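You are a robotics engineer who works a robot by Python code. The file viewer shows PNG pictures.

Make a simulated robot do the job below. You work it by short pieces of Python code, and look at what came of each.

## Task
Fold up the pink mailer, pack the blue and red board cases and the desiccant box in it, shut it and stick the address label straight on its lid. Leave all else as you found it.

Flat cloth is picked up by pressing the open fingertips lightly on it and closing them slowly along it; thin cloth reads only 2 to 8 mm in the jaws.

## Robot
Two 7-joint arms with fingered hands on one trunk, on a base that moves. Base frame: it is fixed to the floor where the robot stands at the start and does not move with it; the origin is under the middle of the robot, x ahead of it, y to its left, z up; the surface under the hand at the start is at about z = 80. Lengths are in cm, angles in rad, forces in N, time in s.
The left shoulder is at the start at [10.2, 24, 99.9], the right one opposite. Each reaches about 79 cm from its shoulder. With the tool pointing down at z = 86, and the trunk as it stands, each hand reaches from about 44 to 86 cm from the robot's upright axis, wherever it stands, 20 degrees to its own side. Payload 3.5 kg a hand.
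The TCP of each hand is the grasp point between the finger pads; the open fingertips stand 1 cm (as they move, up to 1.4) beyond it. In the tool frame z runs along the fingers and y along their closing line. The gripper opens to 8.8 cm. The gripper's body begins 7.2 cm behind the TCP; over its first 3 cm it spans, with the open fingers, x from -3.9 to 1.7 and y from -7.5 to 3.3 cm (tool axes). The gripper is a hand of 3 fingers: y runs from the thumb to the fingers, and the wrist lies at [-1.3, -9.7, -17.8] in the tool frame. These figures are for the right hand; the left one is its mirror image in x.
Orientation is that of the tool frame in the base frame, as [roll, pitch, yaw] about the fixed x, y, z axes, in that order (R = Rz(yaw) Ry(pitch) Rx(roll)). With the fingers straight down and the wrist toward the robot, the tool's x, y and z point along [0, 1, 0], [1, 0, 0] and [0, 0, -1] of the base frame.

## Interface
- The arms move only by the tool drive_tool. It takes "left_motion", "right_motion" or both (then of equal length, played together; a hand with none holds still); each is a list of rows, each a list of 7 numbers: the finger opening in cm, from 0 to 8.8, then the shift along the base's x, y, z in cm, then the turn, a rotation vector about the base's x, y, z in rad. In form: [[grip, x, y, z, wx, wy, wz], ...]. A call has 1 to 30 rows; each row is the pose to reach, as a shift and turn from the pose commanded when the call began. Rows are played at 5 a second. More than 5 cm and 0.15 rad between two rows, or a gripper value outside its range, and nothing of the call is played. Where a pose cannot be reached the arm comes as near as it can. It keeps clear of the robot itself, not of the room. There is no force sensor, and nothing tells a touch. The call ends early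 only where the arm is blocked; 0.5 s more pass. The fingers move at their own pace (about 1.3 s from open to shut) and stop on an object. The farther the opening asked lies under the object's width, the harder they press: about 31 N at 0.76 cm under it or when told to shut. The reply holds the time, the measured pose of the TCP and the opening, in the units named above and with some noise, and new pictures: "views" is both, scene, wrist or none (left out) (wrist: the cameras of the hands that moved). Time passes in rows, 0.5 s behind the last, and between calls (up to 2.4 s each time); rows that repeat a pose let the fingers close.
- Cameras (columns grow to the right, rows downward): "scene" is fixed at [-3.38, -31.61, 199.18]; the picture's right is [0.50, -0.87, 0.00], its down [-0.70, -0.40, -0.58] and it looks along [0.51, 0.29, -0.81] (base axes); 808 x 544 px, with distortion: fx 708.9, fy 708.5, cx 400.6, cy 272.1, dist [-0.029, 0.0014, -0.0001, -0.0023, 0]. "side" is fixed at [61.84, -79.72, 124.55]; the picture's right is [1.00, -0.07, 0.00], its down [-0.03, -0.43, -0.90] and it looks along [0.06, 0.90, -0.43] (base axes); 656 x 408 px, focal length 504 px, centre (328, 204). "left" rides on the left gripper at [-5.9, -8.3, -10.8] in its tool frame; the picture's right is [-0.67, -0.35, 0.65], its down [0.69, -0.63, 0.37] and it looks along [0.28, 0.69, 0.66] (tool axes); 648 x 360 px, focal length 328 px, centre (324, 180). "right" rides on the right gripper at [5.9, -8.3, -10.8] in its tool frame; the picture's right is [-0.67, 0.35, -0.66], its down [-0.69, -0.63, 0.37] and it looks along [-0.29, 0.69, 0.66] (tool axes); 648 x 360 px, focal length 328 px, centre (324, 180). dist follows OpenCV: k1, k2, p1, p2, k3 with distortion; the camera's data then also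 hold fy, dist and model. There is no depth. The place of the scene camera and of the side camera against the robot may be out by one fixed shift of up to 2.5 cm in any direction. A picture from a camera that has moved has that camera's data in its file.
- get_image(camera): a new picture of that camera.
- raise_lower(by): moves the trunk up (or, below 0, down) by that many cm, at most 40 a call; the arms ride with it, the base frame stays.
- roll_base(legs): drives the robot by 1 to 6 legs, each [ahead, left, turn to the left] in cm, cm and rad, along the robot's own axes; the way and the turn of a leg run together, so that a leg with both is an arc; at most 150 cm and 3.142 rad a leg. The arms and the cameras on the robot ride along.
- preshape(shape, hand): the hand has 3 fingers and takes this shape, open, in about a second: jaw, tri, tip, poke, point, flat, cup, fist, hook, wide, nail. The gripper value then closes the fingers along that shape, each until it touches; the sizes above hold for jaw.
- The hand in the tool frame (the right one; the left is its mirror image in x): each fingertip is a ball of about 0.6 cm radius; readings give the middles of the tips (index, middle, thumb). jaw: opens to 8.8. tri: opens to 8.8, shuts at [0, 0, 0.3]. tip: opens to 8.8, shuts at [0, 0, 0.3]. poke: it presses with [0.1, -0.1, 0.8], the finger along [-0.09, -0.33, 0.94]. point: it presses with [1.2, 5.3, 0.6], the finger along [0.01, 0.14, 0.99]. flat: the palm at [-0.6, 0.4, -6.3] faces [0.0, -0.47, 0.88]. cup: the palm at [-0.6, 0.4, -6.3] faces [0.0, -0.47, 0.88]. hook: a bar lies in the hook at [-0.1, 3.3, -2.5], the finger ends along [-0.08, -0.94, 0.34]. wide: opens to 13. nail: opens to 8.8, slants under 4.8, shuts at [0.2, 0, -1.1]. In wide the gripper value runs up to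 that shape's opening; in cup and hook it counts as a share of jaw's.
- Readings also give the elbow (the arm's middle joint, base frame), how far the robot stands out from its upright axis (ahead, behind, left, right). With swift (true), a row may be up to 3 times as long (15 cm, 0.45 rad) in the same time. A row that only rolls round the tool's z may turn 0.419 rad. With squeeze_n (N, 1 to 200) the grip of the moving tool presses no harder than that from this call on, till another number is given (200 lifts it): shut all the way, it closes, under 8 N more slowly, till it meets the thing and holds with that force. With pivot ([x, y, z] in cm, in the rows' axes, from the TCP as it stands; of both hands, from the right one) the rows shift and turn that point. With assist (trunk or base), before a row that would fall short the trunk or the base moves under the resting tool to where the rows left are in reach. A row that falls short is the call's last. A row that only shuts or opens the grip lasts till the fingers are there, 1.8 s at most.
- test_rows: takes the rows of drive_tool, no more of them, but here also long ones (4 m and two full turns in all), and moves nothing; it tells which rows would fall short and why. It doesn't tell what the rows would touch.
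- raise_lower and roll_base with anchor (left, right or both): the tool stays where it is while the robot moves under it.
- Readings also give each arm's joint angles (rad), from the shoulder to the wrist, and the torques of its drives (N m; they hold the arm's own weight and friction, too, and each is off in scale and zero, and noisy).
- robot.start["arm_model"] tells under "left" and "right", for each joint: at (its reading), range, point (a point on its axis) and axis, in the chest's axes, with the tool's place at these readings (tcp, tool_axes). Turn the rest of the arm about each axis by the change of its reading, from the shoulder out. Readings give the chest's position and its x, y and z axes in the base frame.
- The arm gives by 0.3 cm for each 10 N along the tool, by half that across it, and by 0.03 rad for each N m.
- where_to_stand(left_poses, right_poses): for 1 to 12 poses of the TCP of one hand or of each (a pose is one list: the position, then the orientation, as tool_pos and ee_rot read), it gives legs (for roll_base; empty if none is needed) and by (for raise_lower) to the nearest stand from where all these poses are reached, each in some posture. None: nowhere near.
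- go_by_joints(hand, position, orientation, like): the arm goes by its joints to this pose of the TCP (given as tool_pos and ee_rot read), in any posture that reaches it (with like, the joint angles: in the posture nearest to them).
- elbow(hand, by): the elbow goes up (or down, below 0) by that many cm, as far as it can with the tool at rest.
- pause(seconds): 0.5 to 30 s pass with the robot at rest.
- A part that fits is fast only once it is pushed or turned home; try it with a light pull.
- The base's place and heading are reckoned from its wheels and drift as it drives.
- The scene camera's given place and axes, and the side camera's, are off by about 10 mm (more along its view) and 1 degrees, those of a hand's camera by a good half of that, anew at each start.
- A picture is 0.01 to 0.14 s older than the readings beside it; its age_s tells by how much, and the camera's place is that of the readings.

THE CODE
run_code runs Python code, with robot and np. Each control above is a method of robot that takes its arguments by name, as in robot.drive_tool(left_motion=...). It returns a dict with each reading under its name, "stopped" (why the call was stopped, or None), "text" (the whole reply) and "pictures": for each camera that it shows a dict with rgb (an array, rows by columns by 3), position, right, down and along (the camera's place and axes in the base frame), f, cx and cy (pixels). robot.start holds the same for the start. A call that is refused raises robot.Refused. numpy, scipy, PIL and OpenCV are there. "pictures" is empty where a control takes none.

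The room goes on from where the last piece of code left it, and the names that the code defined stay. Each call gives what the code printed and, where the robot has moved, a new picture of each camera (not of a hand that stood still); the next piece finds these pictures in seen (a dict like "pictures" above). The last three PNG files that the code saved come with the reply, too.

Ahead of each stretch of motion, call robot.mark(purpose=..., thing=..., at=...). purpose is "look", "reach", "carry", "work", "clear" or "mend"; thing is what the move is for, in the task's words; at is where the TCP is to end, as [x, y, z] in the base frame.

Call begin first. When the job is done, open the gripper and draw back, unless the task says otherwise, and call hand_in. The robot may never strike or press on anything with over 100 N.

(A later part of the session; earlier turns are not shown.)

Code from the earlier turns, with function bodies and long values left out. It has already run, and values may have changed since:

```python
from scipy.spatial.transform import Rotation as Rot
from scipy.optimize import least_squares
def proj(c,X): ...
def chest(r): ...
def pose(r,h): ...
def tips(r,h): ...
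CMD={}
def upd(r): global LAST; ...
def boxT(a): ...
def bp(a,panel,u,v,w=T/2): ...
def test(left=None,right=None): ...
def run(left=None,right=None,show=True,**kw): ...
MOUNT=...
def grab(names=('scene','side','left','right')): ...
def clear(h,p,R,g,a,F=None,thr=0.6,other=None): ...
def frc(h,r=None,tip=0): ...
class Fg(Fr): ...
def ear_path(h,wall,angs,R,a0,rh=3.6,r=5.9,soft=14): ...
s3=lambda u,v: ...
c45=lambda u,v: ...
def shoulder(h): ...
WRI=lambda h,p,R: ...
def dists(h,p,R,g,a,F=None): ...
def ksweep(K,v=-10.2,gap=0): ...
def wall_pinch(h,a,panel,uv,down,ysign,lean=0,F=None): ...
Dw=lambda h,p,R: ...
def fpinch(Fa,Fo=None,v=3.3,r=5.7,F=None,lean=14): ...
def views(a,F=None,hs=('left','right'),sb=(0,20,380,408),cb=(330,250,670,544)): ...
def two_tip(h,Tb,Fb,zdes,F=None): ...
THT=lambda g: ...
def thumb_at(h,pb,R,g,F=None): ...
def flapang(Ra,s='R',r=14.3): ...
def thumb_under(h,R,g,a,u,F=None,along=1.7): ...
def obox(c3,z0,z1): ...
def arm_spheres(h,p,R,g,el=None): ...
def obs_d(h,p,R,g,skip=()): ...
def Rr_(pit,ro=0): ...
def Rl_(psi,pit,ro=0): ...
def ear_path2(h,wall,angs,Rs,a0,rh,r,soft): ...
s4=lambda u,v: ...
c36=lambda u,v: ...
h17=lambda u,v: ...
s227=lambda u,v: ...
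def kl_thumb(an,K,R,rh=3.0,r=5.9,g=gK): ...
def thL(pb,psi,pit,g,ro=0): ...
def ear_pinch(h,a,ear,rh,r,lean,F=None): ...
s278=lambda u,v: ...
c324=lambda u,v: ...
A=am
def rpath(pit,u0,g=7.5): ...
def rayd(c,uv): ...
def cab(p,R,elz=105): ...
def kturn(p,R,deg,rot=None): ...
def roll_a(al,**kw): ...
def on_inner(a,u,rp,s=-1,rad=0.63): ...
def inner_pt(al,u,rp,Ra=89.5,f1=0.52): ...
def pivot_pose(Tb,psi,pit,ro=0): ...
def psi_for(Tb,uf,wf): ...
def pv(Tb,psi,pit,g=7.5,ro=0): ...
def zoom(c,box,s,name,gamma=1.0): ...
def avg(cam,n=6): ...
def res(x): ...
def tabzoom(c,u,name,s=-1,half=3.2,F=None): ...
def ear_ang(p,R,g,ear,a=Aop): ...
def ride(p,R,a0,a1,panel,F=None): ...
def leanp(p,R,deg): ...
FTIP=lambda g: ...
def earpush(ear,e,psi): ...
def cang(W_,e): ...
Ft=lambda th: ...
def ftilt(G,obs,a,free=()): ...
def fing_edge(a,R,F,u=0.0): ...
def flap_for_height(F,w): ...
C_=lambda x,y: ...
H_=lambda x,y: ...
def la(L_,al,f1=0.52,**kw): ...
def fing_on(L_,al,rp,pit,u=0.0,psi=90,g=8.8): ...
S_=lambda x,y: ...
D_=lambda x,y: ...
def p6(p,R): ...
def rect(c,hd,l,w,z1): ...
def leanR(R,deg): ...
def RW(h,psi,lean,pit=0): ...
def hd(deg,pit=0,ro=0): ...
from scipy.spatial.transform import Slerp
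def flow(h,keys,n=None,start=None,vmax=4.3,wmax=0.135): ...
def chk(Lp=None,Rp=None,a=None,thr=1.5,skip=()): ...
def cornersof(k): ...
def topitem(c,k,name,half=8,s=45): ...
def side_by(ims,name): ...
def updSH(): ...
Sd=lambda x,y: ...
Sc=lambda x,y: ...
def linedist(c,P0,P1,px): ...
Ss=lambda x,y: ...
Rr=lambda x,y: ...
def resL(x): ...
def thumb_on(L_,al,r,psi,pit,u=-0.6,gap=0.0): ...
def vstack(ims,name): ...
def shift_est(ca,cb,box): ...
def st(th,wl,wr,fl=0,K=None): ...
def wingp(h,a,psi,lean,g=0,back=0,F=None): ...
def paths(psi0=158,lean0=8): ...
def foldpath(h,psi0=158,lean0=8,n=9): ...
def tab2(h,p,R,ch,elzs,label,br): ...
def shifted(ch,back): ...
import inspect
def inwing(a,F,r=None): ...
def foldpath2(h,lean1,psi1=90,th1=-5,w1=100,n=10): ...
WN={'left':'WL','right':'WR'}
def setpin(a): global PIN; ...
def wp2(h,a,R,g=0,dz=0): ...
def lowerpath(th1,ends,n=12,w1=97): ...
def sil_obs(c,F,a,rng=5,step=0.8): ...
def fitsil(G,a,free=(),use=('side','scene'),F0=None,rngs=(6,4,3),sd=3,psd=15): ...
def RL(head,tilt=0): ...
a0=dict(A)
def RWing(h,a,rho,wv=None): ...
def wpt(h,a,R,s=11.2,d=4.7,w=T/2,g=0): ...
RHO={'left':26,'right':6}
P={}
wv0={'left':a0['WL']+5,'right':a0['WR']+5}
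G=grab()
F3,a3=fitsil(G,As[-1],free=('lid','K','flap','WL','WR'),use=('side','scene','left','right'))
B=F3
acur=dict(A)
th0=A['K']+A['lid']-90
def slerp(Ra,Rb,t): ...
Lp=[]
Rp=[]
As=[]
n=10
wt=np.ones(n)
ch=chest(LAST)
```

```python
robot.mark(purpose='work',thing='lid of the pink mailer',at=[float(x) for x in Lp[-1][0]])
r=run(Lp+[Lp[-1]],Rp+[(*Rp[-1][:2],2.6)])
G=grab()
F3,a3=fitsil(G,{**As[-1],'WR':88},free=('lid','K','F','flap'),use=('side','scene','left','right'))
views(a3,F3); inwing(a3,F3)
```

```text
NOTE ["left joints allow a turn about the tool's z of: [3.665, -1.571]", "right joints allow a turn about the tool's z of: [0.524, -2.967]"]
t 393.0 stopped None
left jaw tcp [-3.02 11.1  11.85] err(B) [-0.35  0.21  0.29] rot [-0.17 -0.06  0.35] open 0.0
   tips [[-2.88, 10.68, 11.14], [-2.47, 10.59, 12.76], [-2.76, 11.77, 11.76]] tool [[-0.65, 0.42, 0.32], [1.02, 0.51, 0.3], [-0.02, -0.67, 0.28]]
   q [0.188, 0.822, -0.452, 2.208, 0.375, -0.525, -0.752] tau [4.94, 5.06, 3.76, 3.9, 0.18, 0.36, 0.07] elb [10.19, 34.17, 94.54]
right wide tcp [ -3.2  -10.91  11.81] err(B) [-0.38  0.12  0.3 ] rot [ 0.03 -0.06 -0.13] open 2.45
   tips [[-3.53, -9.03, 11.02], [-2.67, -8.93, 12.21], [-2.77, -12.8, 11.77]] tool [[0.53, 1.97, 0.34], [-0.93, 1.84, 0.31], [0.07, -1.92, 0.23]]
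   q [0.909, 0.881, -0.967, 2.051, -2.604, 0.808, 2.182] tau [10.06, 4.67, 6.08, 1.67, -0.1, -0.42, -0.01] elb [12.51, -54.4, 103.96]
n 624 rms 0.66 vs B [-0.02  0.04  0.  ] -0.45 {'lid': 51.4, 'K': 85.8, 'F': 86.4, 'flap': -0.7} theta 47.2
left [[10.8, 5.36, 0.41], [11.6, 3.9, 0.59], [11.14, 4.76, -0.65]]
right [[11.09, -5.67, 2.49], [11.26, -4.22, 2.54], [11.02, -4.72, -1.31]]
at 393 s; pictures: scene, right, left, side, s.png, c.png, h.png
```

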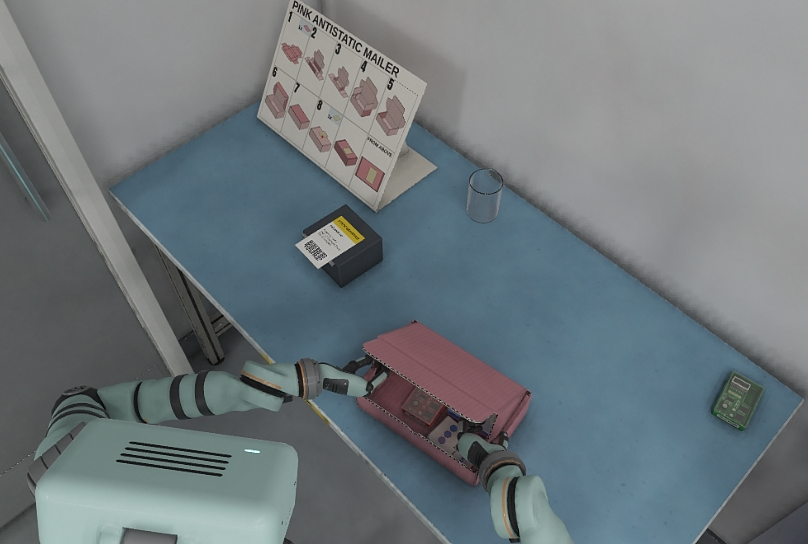

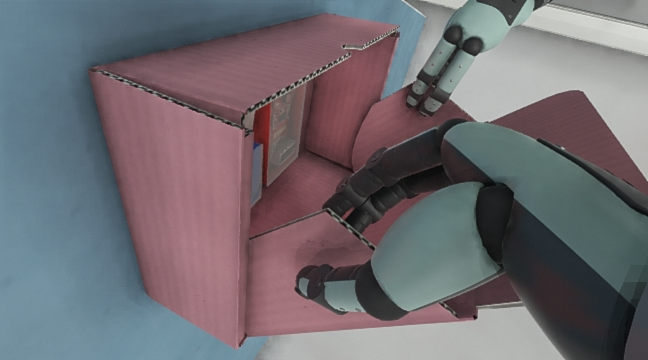

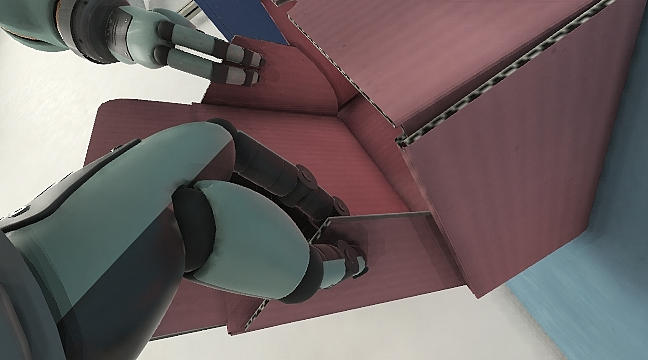

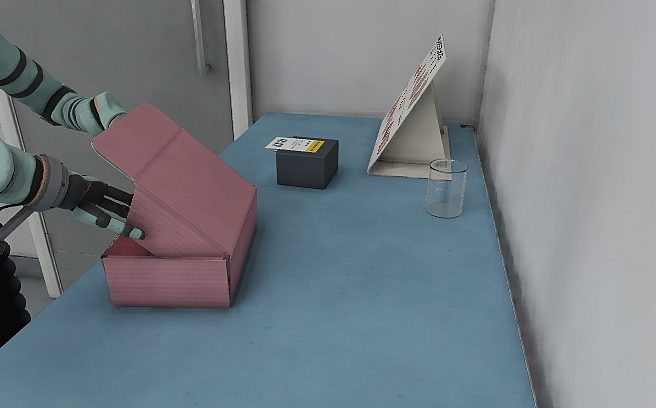

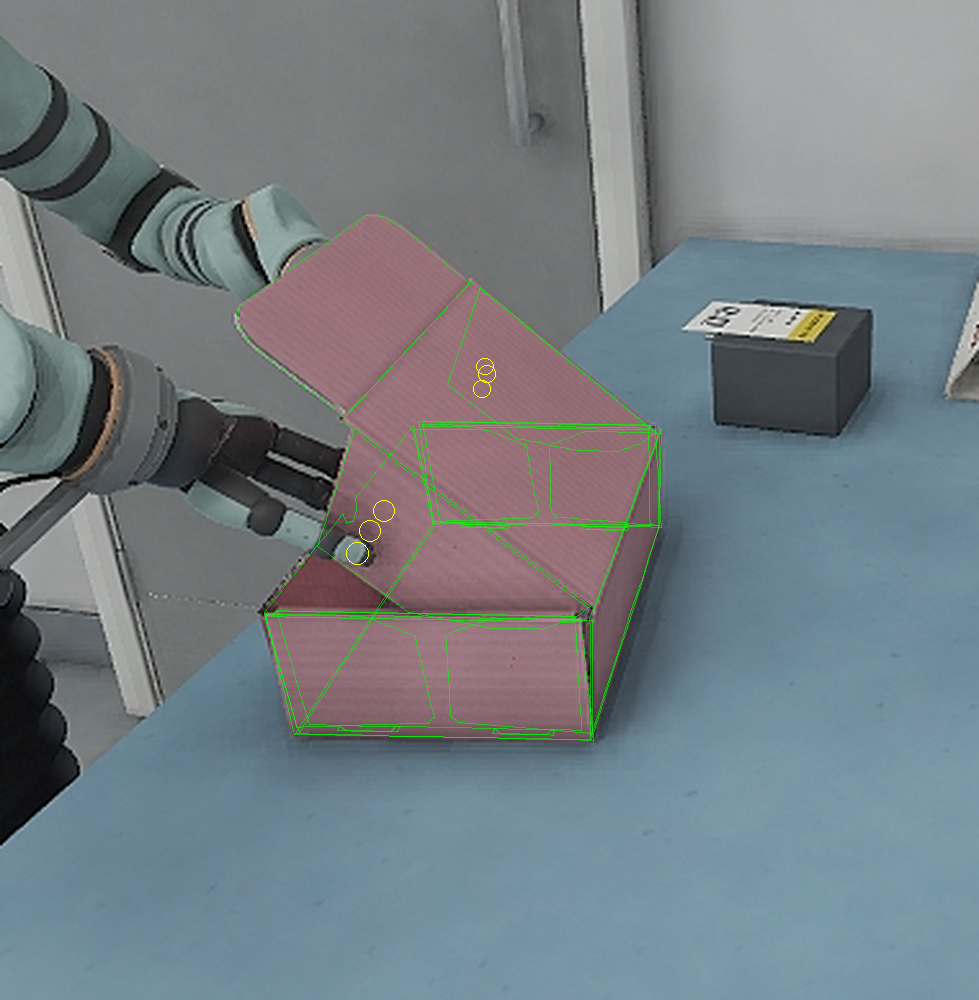

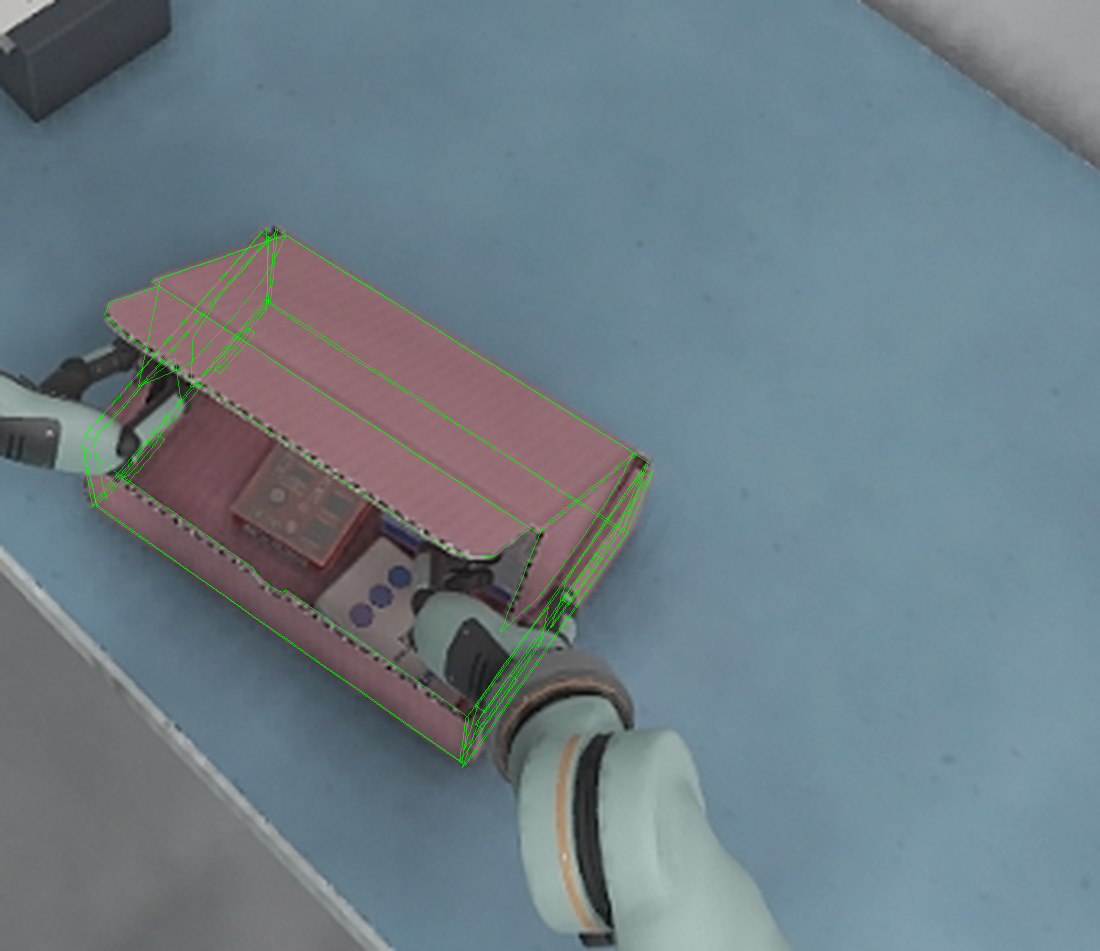

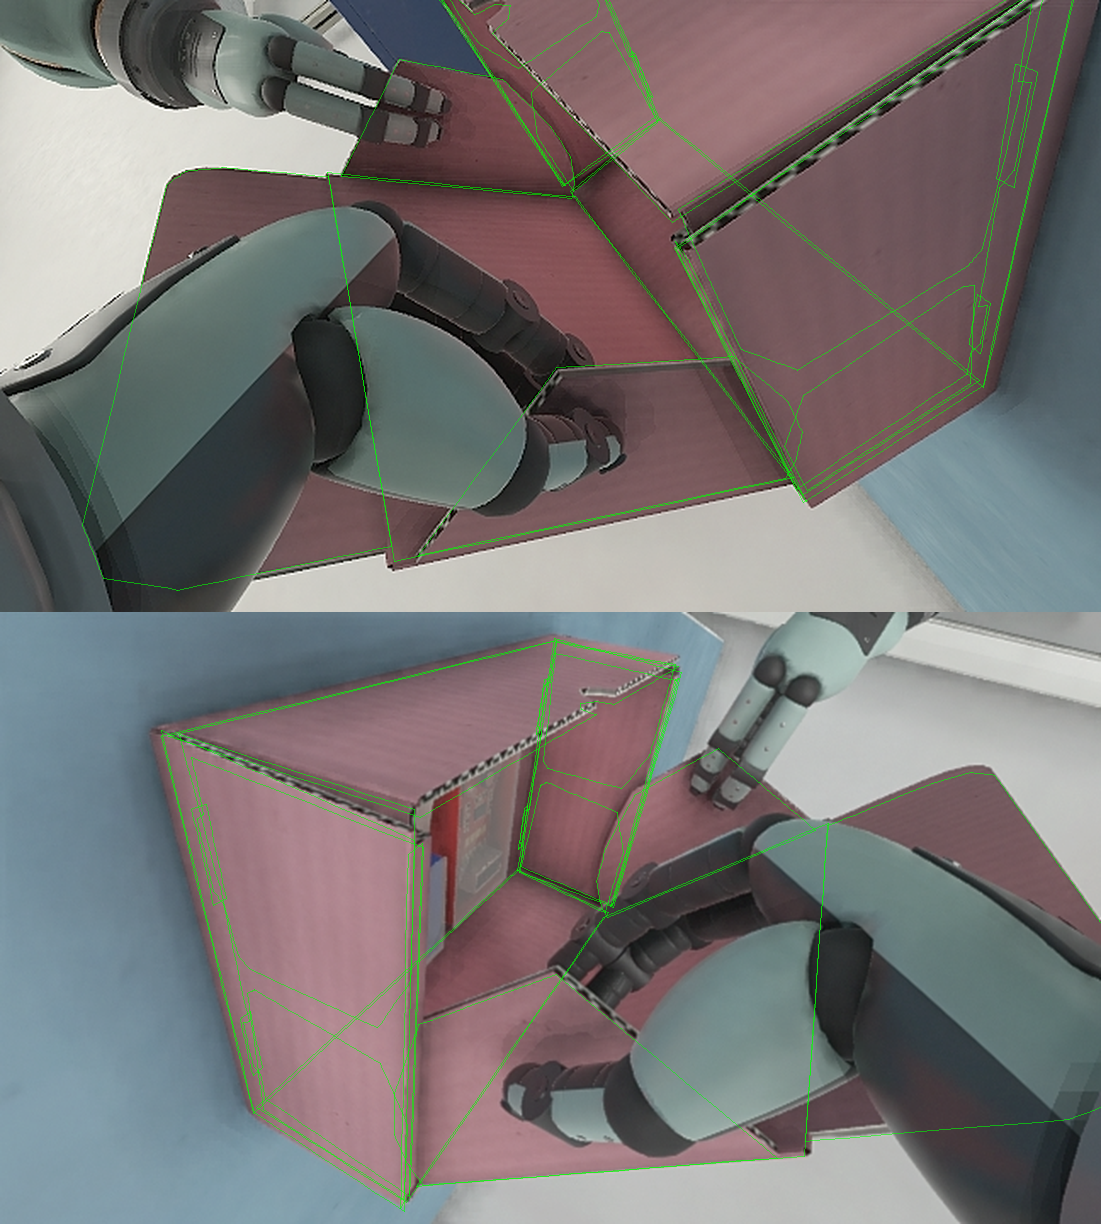

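```python
B=F3; A.update(K=85.8,F=86,lid=51.4,WL=93,WR=88,flap=0); acur=dict(A); setpin(acur); TH=47.2
ERR={h:pose(LAST,h)[0]-CMD[h][0] for h in CMD}
GT=4.0; THB=np.array([0,-2.65,0.22])
def thumbon(a,r,lean,v=-1.5,gap=0,psi=94,pit=22):
    R=RW('right',psi,lean,pit); X=B.w(bp(a,'flap',31.4+r,v,-0.62-gap)); return (X-R@THB-ERR['right']*0.8,R,GT)
p0,R0_=CMD['right']
k1=(p0-R0_[:,2]*4.2+B.R@[-0.4,0,-0.3],RW('right',99,50,6),2.8)
k2=(B.w((-11.0,-8.5,18.3)),RW('right',97,33,12),3.4)
k3=(B.w((-10.6,-3.0,25.3)),RW('right',95,17,19),GT)
k4=thumbon(acur,6.4,10,gap=1.2)
Rp=flow('right',[k1,k2,k3,k4])
sts=[st(TH,93,88,fl) for fl in(0,8,17,26,35,43,50)]
Rf=[thumbon(a,6.35-0.6*np.radians(a['flap']*0.76),10+a['flap']*0.24) for a in sts]
chk(None,Rp,acur,thr=2); chk(None,Rf,sts,thr=1.5); test(None,Rp+Rf)
```

```text
0 R [ -5.1 -11.3  12.9] Dw34 ['WR:thtip 1.05']
1 R [ -7.9 -11.2  14.9] Dw32 []
2 R [-10.1 -10.   16.6] Dw31 []
3 R [-11.   -8.2  18.7] Dw32 []
4 R [-11.   -6.   22.4] Dw34 ['flap:mitip 1.80']
5 R [-10.7  -3.5  25.2] Dw36 ['flap:thtip 1.53']
6 R [-8.5 -0.7 25.2] Dw40 ['flap:thtip 0.19']
7 R [-6.4  0.8 25. ] Dw43 ['flap:thtip 1.21']
0 R [-7.1  0.8 24.1] Dw42 ['flap:thtip 0.01']
1 R [-7.8  0.8 23.5] Dw42 ['flap:thtip -0.05']
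2 R [-8.3  0.8 22.6] Dw40 ['flap:thtip -0.10']
3 R [-8.8  0.8 21.7] Dw40 ['flap:thtip -0.16']
4 R [-9.1  0.8 20.8] Dw39 ['flap:thtip -0.22']
5 R [-9.2  0.8 19.9] Dw39 ['flap:thtip -0.26']
6 R [-9.2  0.8 19.2] Dw38 ['flap:thtip -0.30']
every row is in reach
right fingertips at the last pose, as now bent (base frame): [[36.0, -6.8, 99.7], [37.3, -6.9, 100.2], [36.9, -10.4, 98.7]]
at 393 s; pictures: scene, side
```

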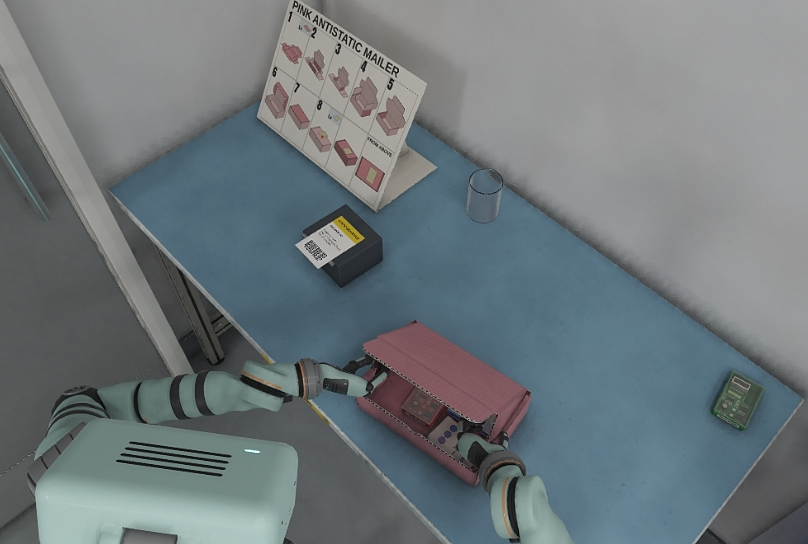

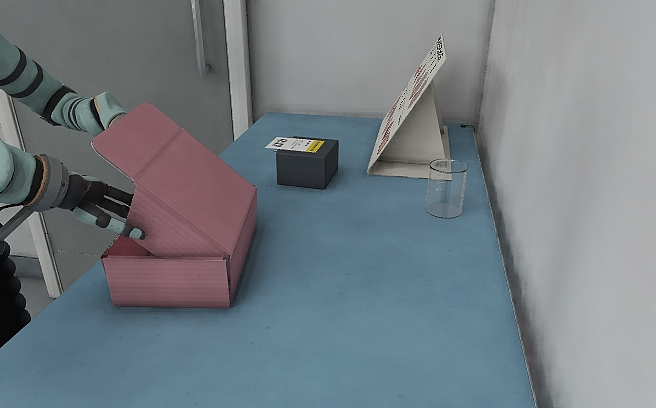

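```python
k3=(B.w((-10.7,-3.6,25.6)),RW('right',95,18,19),GT); k35=(B.w((-8.4,-0.4,26.4)),RW('right',94,13,21),GT)
k4=thumbon(acur,6.4,10,gap=0.9)
Rp=flow('right',[k1,k2,k3,k35,k4],n=10)
chk(None,Rp,acur,thr=1.5)
robot.mark(purpose='reach',thing='tuck flap of the mailer lid',at=[float(x) for x in Rp[-1][0]])
r=run(None,Rp)
G=grab()
F3,a3=fitsil(G,acur,free=('lid','K','F','flap'),use=('side','scene','left','right'))
views(a3,F3)
def inpanel(h,k,a,F=None,o=(0,0,0)):
    F=F or B; X=F.l(tips(LAST,h)); return ((np.c_[X,np.ones(3)]@np.linalg.inv(boxT(a)[k]).T)[:,:3]-o).round(2).tolist()
print(inpanel('right','flap',a3,F3,(31.4,0,0)))
```

```text
0 R [ -4.7 -11.3  12.6] Dw34 ['WR:thtip 1.00']
1 R [ -7.1 -11.4  14.3] Dw32 []
2 R [ -9.1 -10.7  15.7] Dw31 []
3 R [-10.5  -9.5  17.1] Dw31 []
4 R [-11.   -8.1  18.9] Dw32 []
5 R [-11.   -6.6  21.8] Dw33 []
6 R [-10.9  -4.7  24.7] Dw35 ['flap:thtip 1.50']
7 R [-10.1  -2.4  26. ] Dw38 []
8 R [-7.8  0.1 26.1] Dw41 ['flap:thtip 1.22']
9 R [-6.6  0.8 24.8] Dw43 ['flap:thtip 0.91']
NOTE ["right joints allow a turn about the tool's z of: [0.698, -6.283]"]
t 395.6 stopped None
left jaw tcp [-3.1  11.06 11.85] err(B) [-0.36  0.23  0.29] rot [-0.17 -0.06  0.35] open 0.0
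   tips [[-2.96, 10.64, 11.14], [-2.54, 10.56, 12.76], [-2.88, 11.75, 11.89]] tool [[-0.65, 0.42, 0.32], [1.02, 0.51, 0.3], [0.1, -0.69, 0.21]]
   q [0.187, 0.822, -0.452, 2.21, 0.375, -0.525, -0.752] tau [5.31, 5.3, 3.59, 3.68, 0.17, 0.36, 0.05] elb [10.46, 34.22, 94.54]
right wide tcp [-6.78  0.93 24.99] err(B) [-0.21  0.15  0.17] rot [-0.21 -0.35 -0.29] open 3.84
   tips [[-7.51, 3.36, 25.39], [-6.09, 3.55, 25.78], [-6.43, -1.42, 23.76]] tool [[0.49, 2.49, 0.43], [-0.99, 2.62, 0.34], [0.03, -2.65, 0.31]]
   q [1.26, 0.623, -0.801, 1.737, -1.759, 1.138, 2.203] tau [13.38, 3.64, 6.66, 0.63, 0.26, -0.29, 0.0] elb [21.59, -46.53, 109.03]
n 515 rms 0.62 vs B [ 0.  -0.2  0. ] 0.19 {'lid': 50.6, 'K': 86.0, 'F': 86.7, 'flap': 0.6} theta 46.6
[[8.12, 3.59, -1.75], [7.34, 3.77, -3.01], [6.23, -1.19, -1.29]]
at 396 s; pictures: scene, right, side, s.png, c.png, h.png
```

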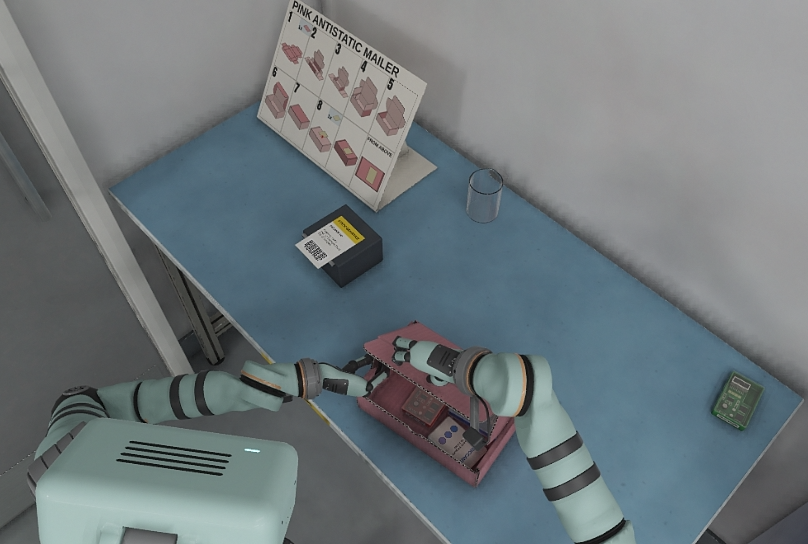

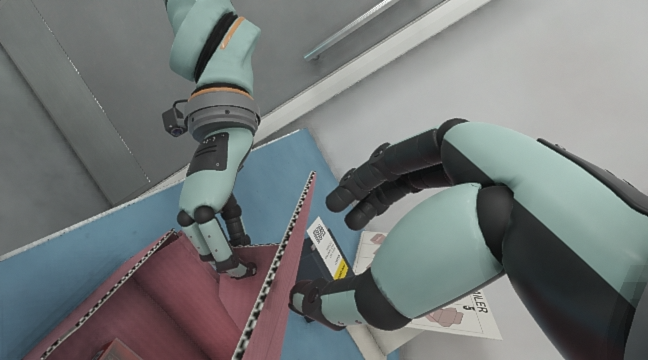

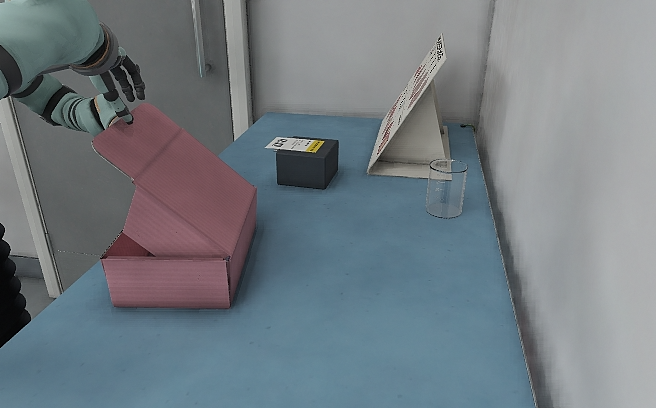

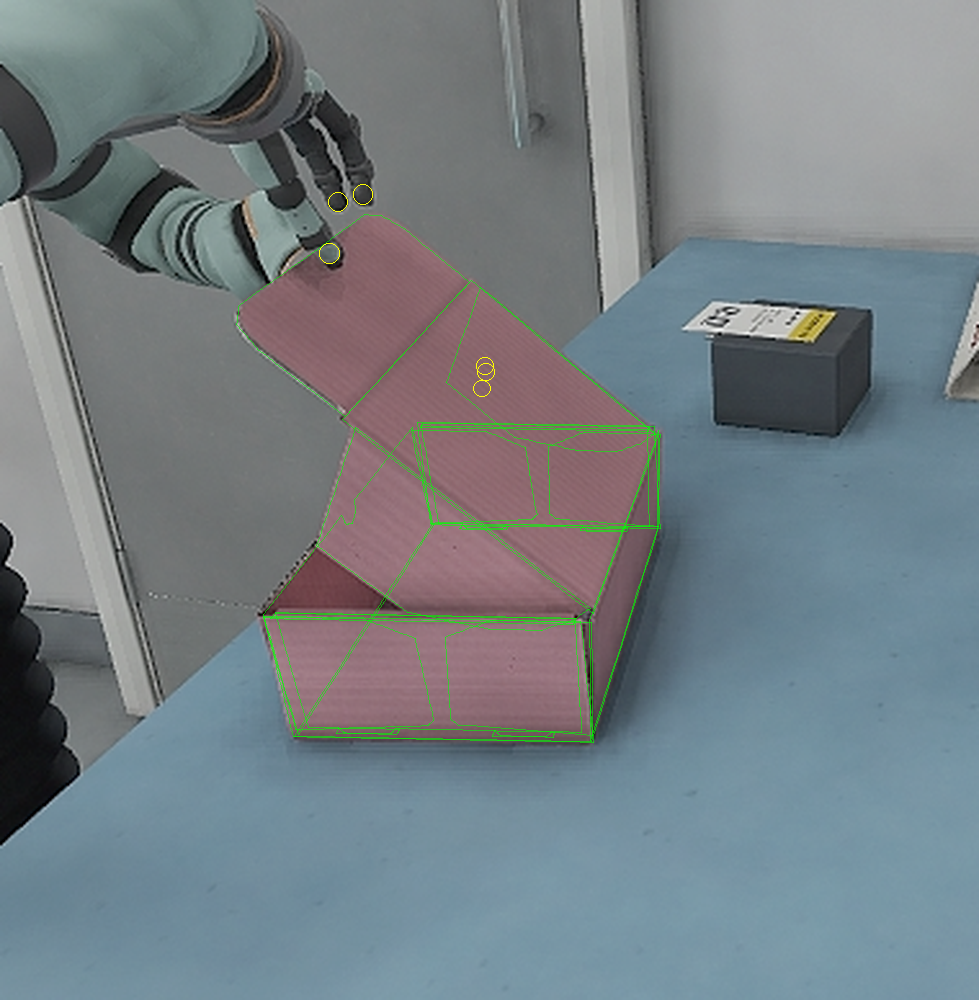

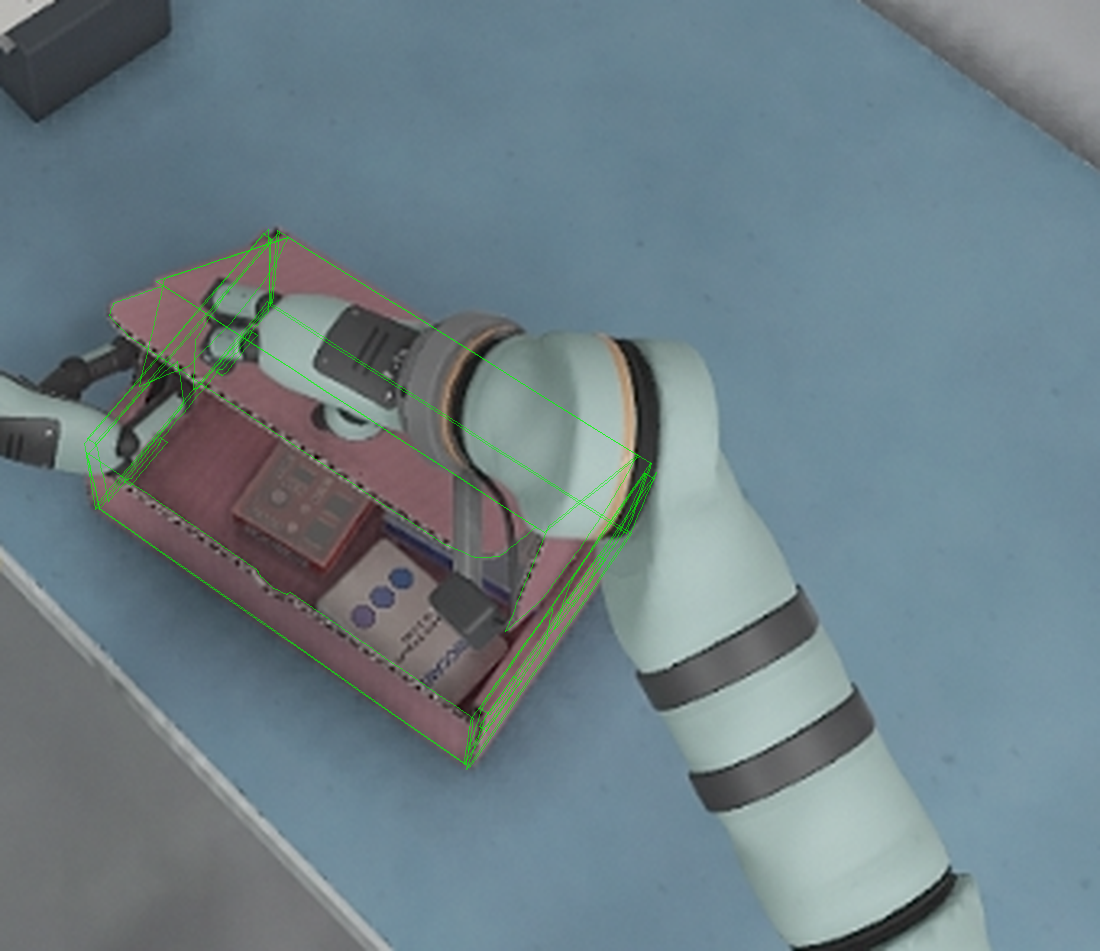

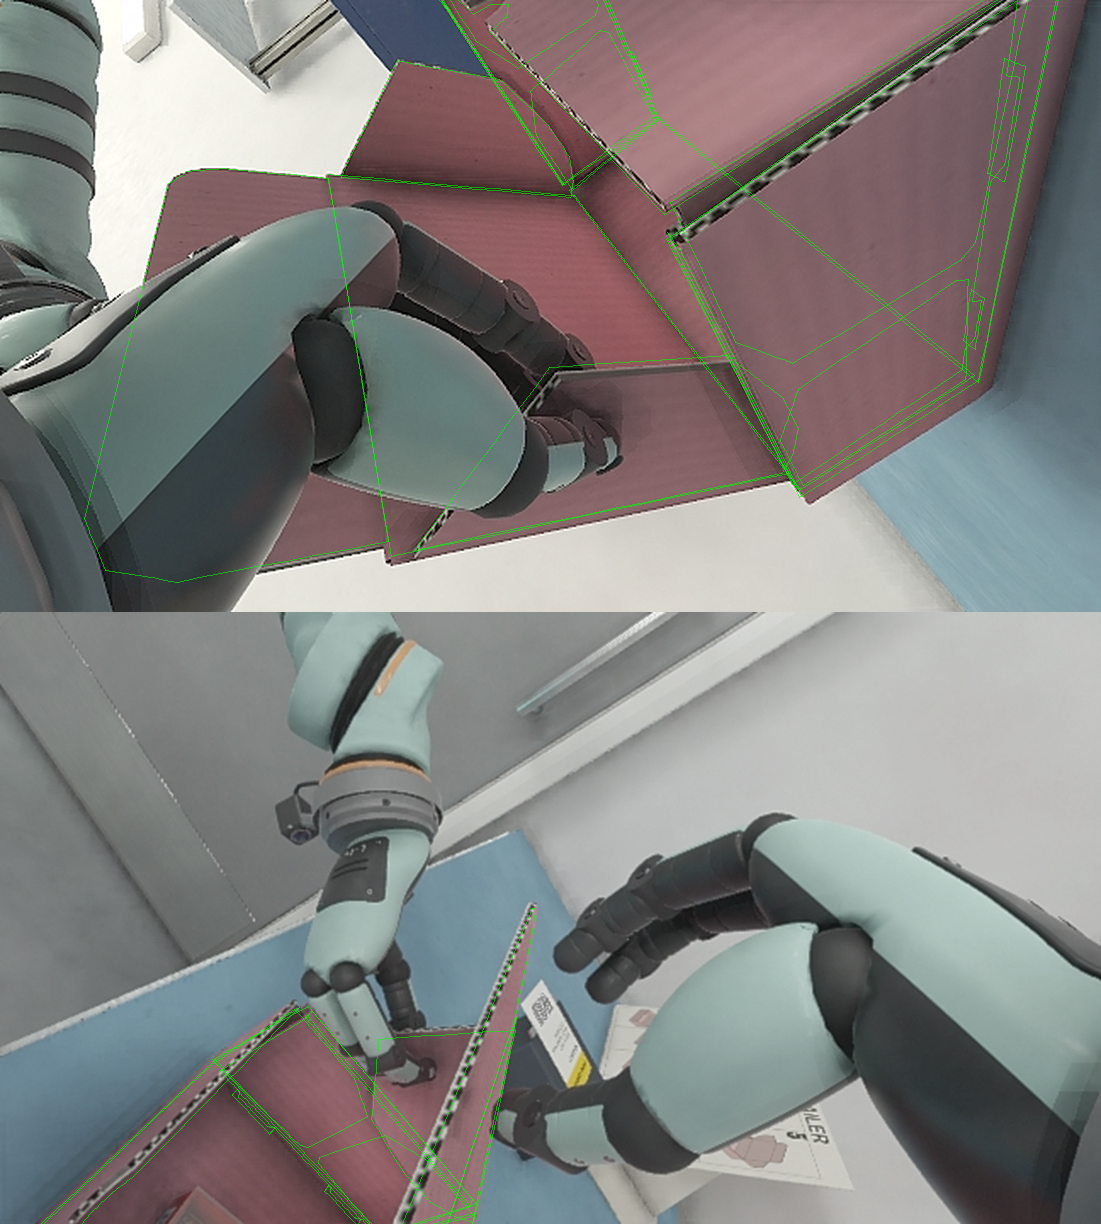

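```python
B=F3; A.update(K=86,lid=50.8,WL=91,flap=0); acur=dict(A); TH=46.8
ERR={h:pose(LAST,h)[0]-CMD[h][0] for h in CMD}; ERR['right']=B.R@np.array([-0.33,0.15,0.25])
sts=[st(TH,91,88,fl) for fl in(1,9,18,27,36,44,51)]
Rf=[thumbon(a,6.4-0.6*np.radians(a['flap']*0.76),10+a['flap']*0.24,v=-1.2) for a in sts]
print(clear('left',*pose(LAST,'left'),0,sts[-1],thr=1.5))
robot.mark(purpose='work',thing='tuck flap of the mailer lid',at=[float(x) for x in Rf[-1][0]])
r=run(None,Rf)
G=grab()
F3,a3=fitsil(G,sts[-1],free=('lid','K','F','flap'),use=('side','scene','left','right'))
views(a3,F3); print(inpanel('right','flap',a3,F3,(31.4,0,0))); print(frc('right',tip=2),frc('left'))
```

```text
['flap:palm 1.35', 'WL:ixtip -0.11']
NOTE ["right joints allow a turn about the tool's z of: [0.698, -4.363]"]
t 397.4 stopped None
left jaw tcp [-3.18 11.23 11.7 ] err(B) [-0.48  0.19  0.14] rot [-0.15 -0.17  0.18] open 0.0
   tips [[-3.04, 10.81, 10.99], [-2.65, 10.71, 12.47], [-3.0, 11.86, 11.67]] tool [[-0.65, 0.42, 0.32], [0.88, 0.53, 0.31], [0.02, -0.63, 0.19]]
   q [0.187, 0.82, -0.454, 2.206, 0.372, -0.522, -0.756] tau [7.43, 4.49, 6.12, 5.6, -0.21, 1.02, -0.04] elb [10.11, 34.31, 94.58]
right wide tcp [-9.43  1.2  19.71] err(B) [-0.19  0.15  0.51] rot [-0.35 -0.25 -0.22] open 4.02
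   tips [[-10.23, 3.63, 19.94], [-8.92, 3.82, 20.62], [-8.83, -1.18, 18.7]] tool [[0.49, 2.49, 0.43], [-0.99, 2.62, 0.34], [0.0, -2.64, 0.2]]
   q [1.119, 0.663, -0.878, 1.951, -2.009, 0.965, 2.272] tau [9.65, 3.47, 4.81, 0.37, 0.16, 0.06, 0.0] elb [19.11, -48.35, 105.37]
n 280 rms 1.98 vs B [-0.05  0.83  0.  ] -0.34 {'lid': 64.1, 'K': 78.9, 'F': 84.4, 'flap': 36.7} theta 53.0
[[7.21, 2.74, -2.75], [5.91, 2.93, -3.44], [5.78, -2.06, -1.53]]
[0.32 0.19 4.12] [ -5.26  -2.78 -11.28]
at 397 s; pictures: scene, right, side, s.png, c.png, h.png
```

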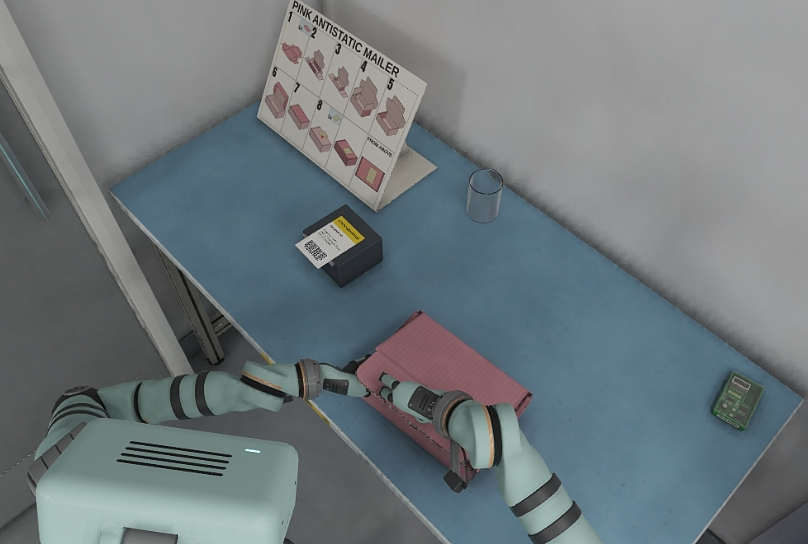

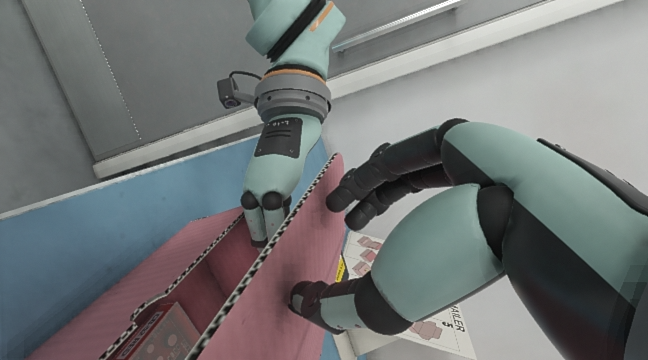

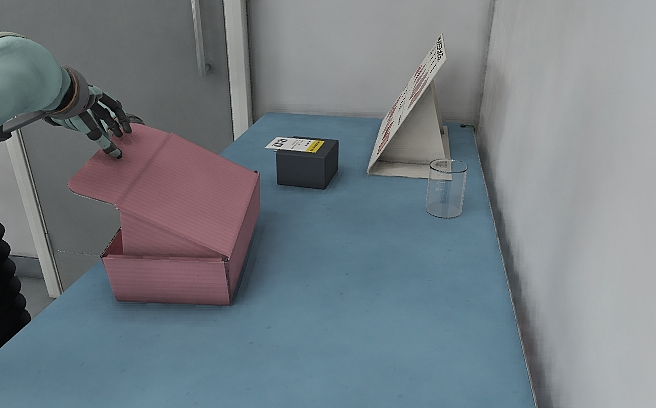

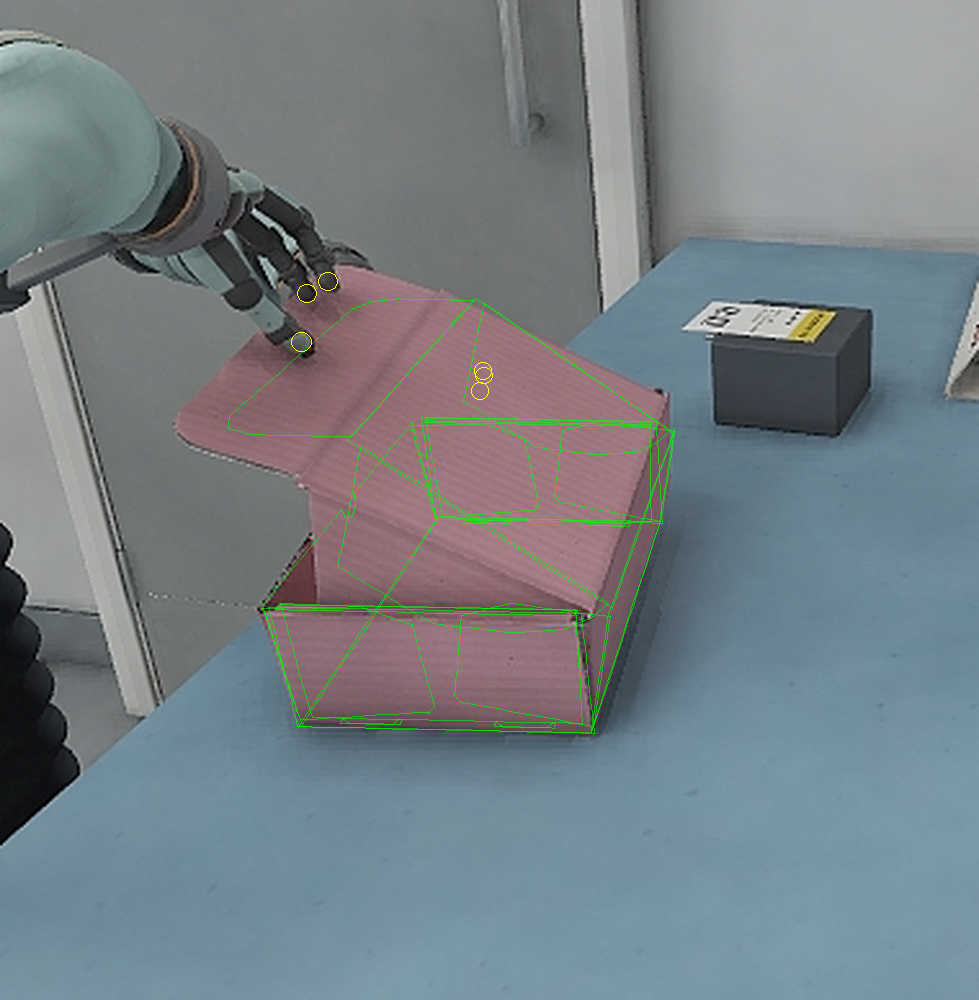

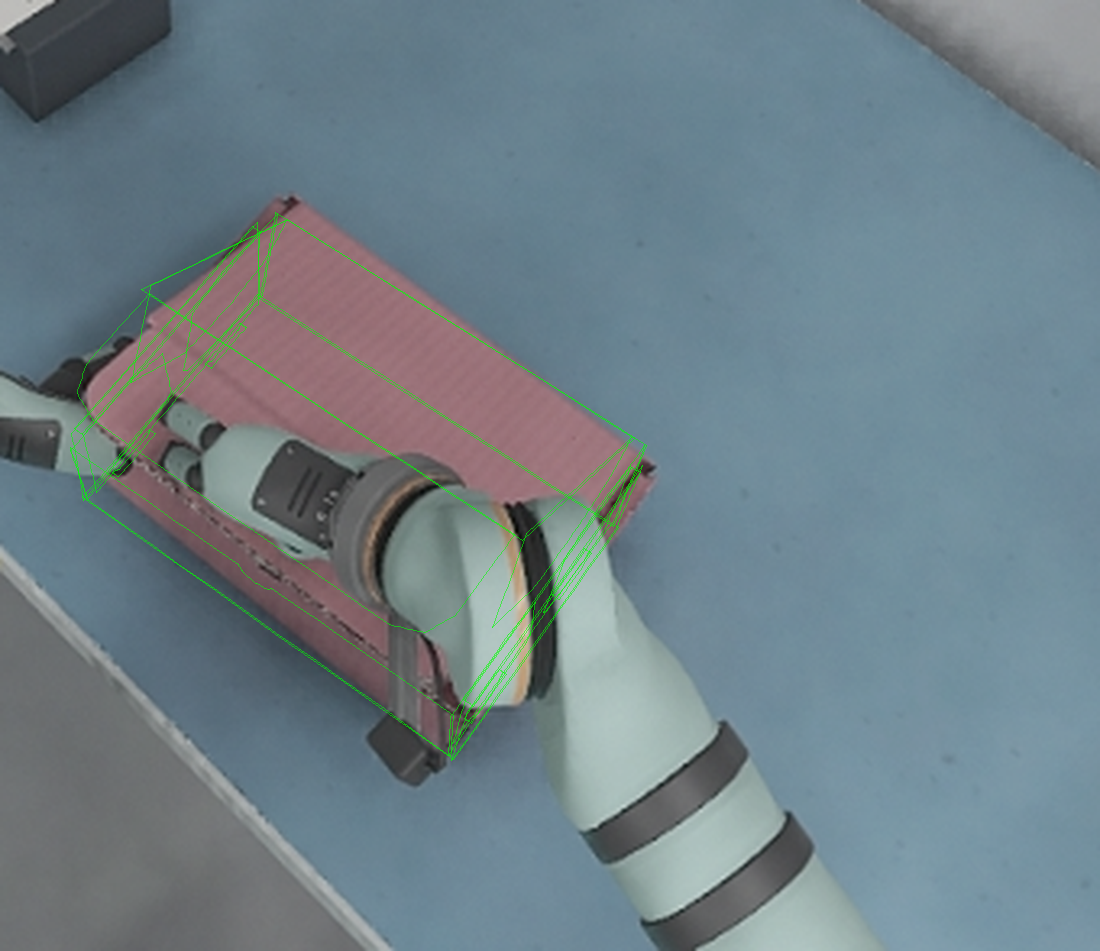

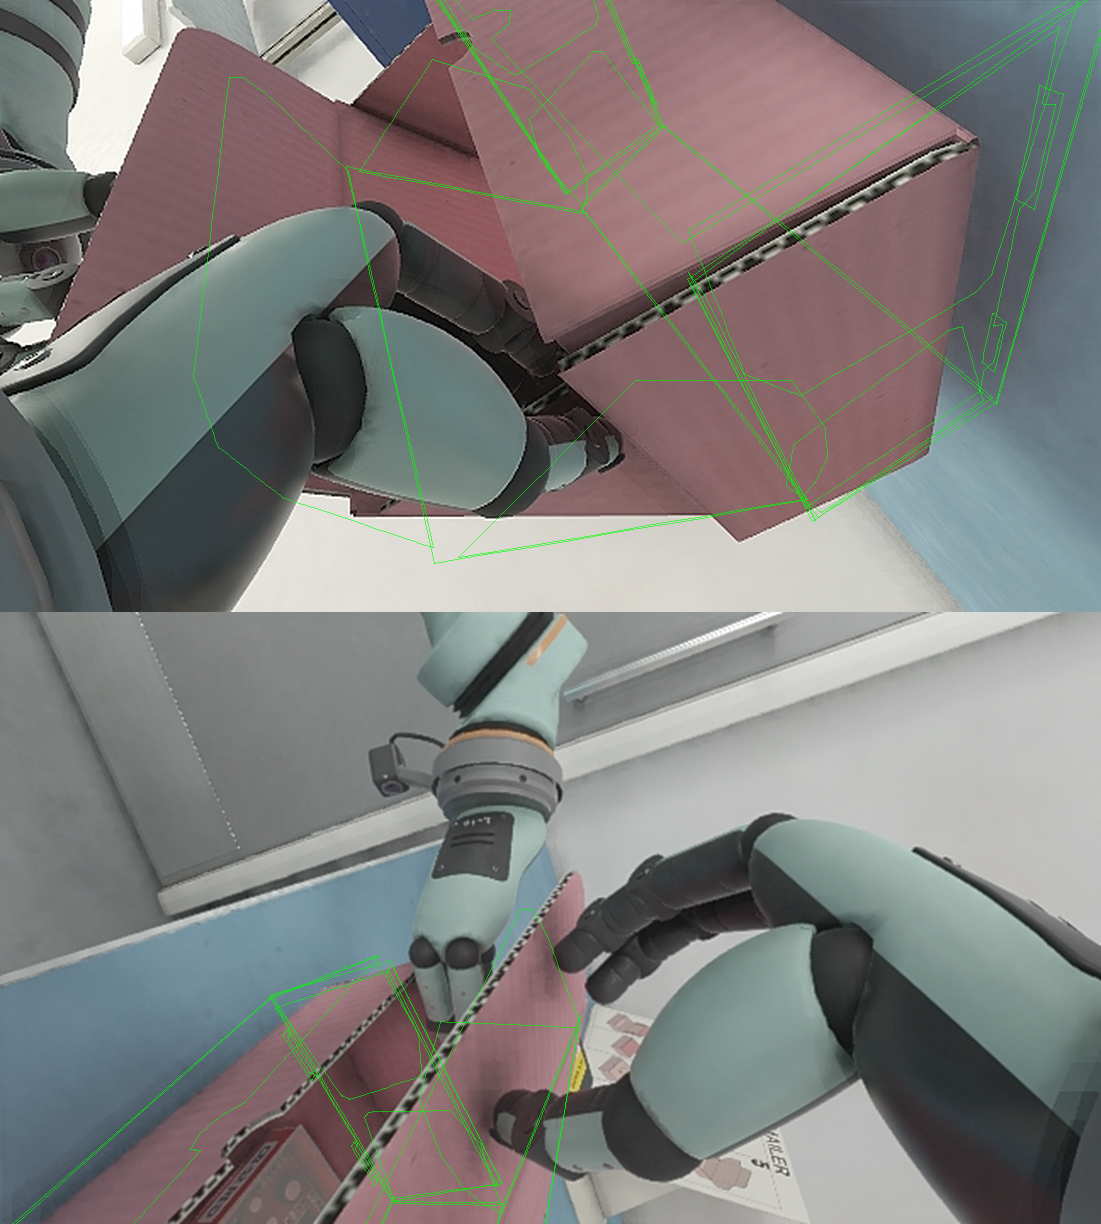

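```python
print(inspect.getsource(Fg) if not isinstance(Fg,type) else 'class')
def fitsil6(G,a,free=(),use=('side','scene'),F0=None,x6=np.zeros(6),rngs=(8,5,4,3),psd=15):
    F0=F0 or B; x0=np.r_[x6,[a.get(k,0) for k in free]].astype(float); x=x0.copy()
    mk=lambda x:(Fg(F0.w(x[:3]),F0.R@Rot.from_rotvec(np.radians(x[3:6])).as_matrix()),{**a,**{k:float(v) for k,v in zip(free,x[6:])}})
    for rng in rngs:
        F,aa=mk(x); EO=[]
        for n in use:
            E=sil_obs(G[n],F,aa,rng*2 if n in MOUNT else rng)
            for k in set(e[0] for e in E):
                Ek=[e for e in E if e[0]==k]; EO.append((n,k,*[np.array([e[i] for e in Ek]) for i in(1,2,3)]))
        def res(x):
            F,aa=mk(x); M=boxT(aa); out=[]
            for n,k,Xl,uv,nr in EO: out+=list(((proj(G[n],F.w((Xl@M[k].T)[:,:3]))-uv)*nr).sum(1)/(4 if n in MOUNT else 0.7))
            return np.r_[out,(x[:6]-x0[:6])/[3,3,3,8,8,8],(x[6:]-x0[6:])/psd]
        sol=least_squares(res,x,loss='soft_l1'); x=sol.x
    F,aa=mk(x); print('n',len(sol.fun),'rms %.2f'%np.sqrt(np.mean(sol.fun**2)),x[:6].round(2),{k:round(aa[k],1) for k in free},'theta %.1f'%(aa['K']+aa['lid']-90))
    return F,aa,x[:6]
F6,a6,x6=fitsil6(G,st(64,92,88,12),free=('lid','flap'),x6=np.array([0.3,0.6,1.4,6.5,0,-1.5]))
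F6,a6,x6=fitsil6(G,a6,free=('lid','flap','K'),x6=x6,use=('side','scene','left','right'),rngs=(5,4,3))
views(a6,F6); print(inpanel('right','flap',a6,F6,(31.4,0,0))); inwing(a6,F6); print(F6.l(tips(LAST,'left')))
```

```text
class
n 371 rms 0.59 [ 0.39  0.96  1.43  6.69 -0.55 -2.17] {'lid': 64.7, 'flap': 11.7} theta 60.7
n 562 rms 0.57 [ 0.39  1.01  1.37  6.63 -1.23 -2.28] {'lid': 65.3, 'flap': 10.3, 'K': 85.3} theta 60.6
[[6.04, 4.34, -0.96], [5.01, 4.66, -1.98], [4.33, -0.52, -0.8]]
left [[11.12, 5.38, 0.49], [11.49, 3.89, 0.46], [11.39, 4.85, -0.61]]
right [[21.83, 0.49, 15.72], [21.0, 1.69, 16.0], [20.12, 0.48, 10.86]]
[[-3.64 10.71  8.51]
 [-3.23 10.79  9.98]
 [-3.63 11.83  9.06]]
at 397 s; pictures: s.png, c.png, h.png
```

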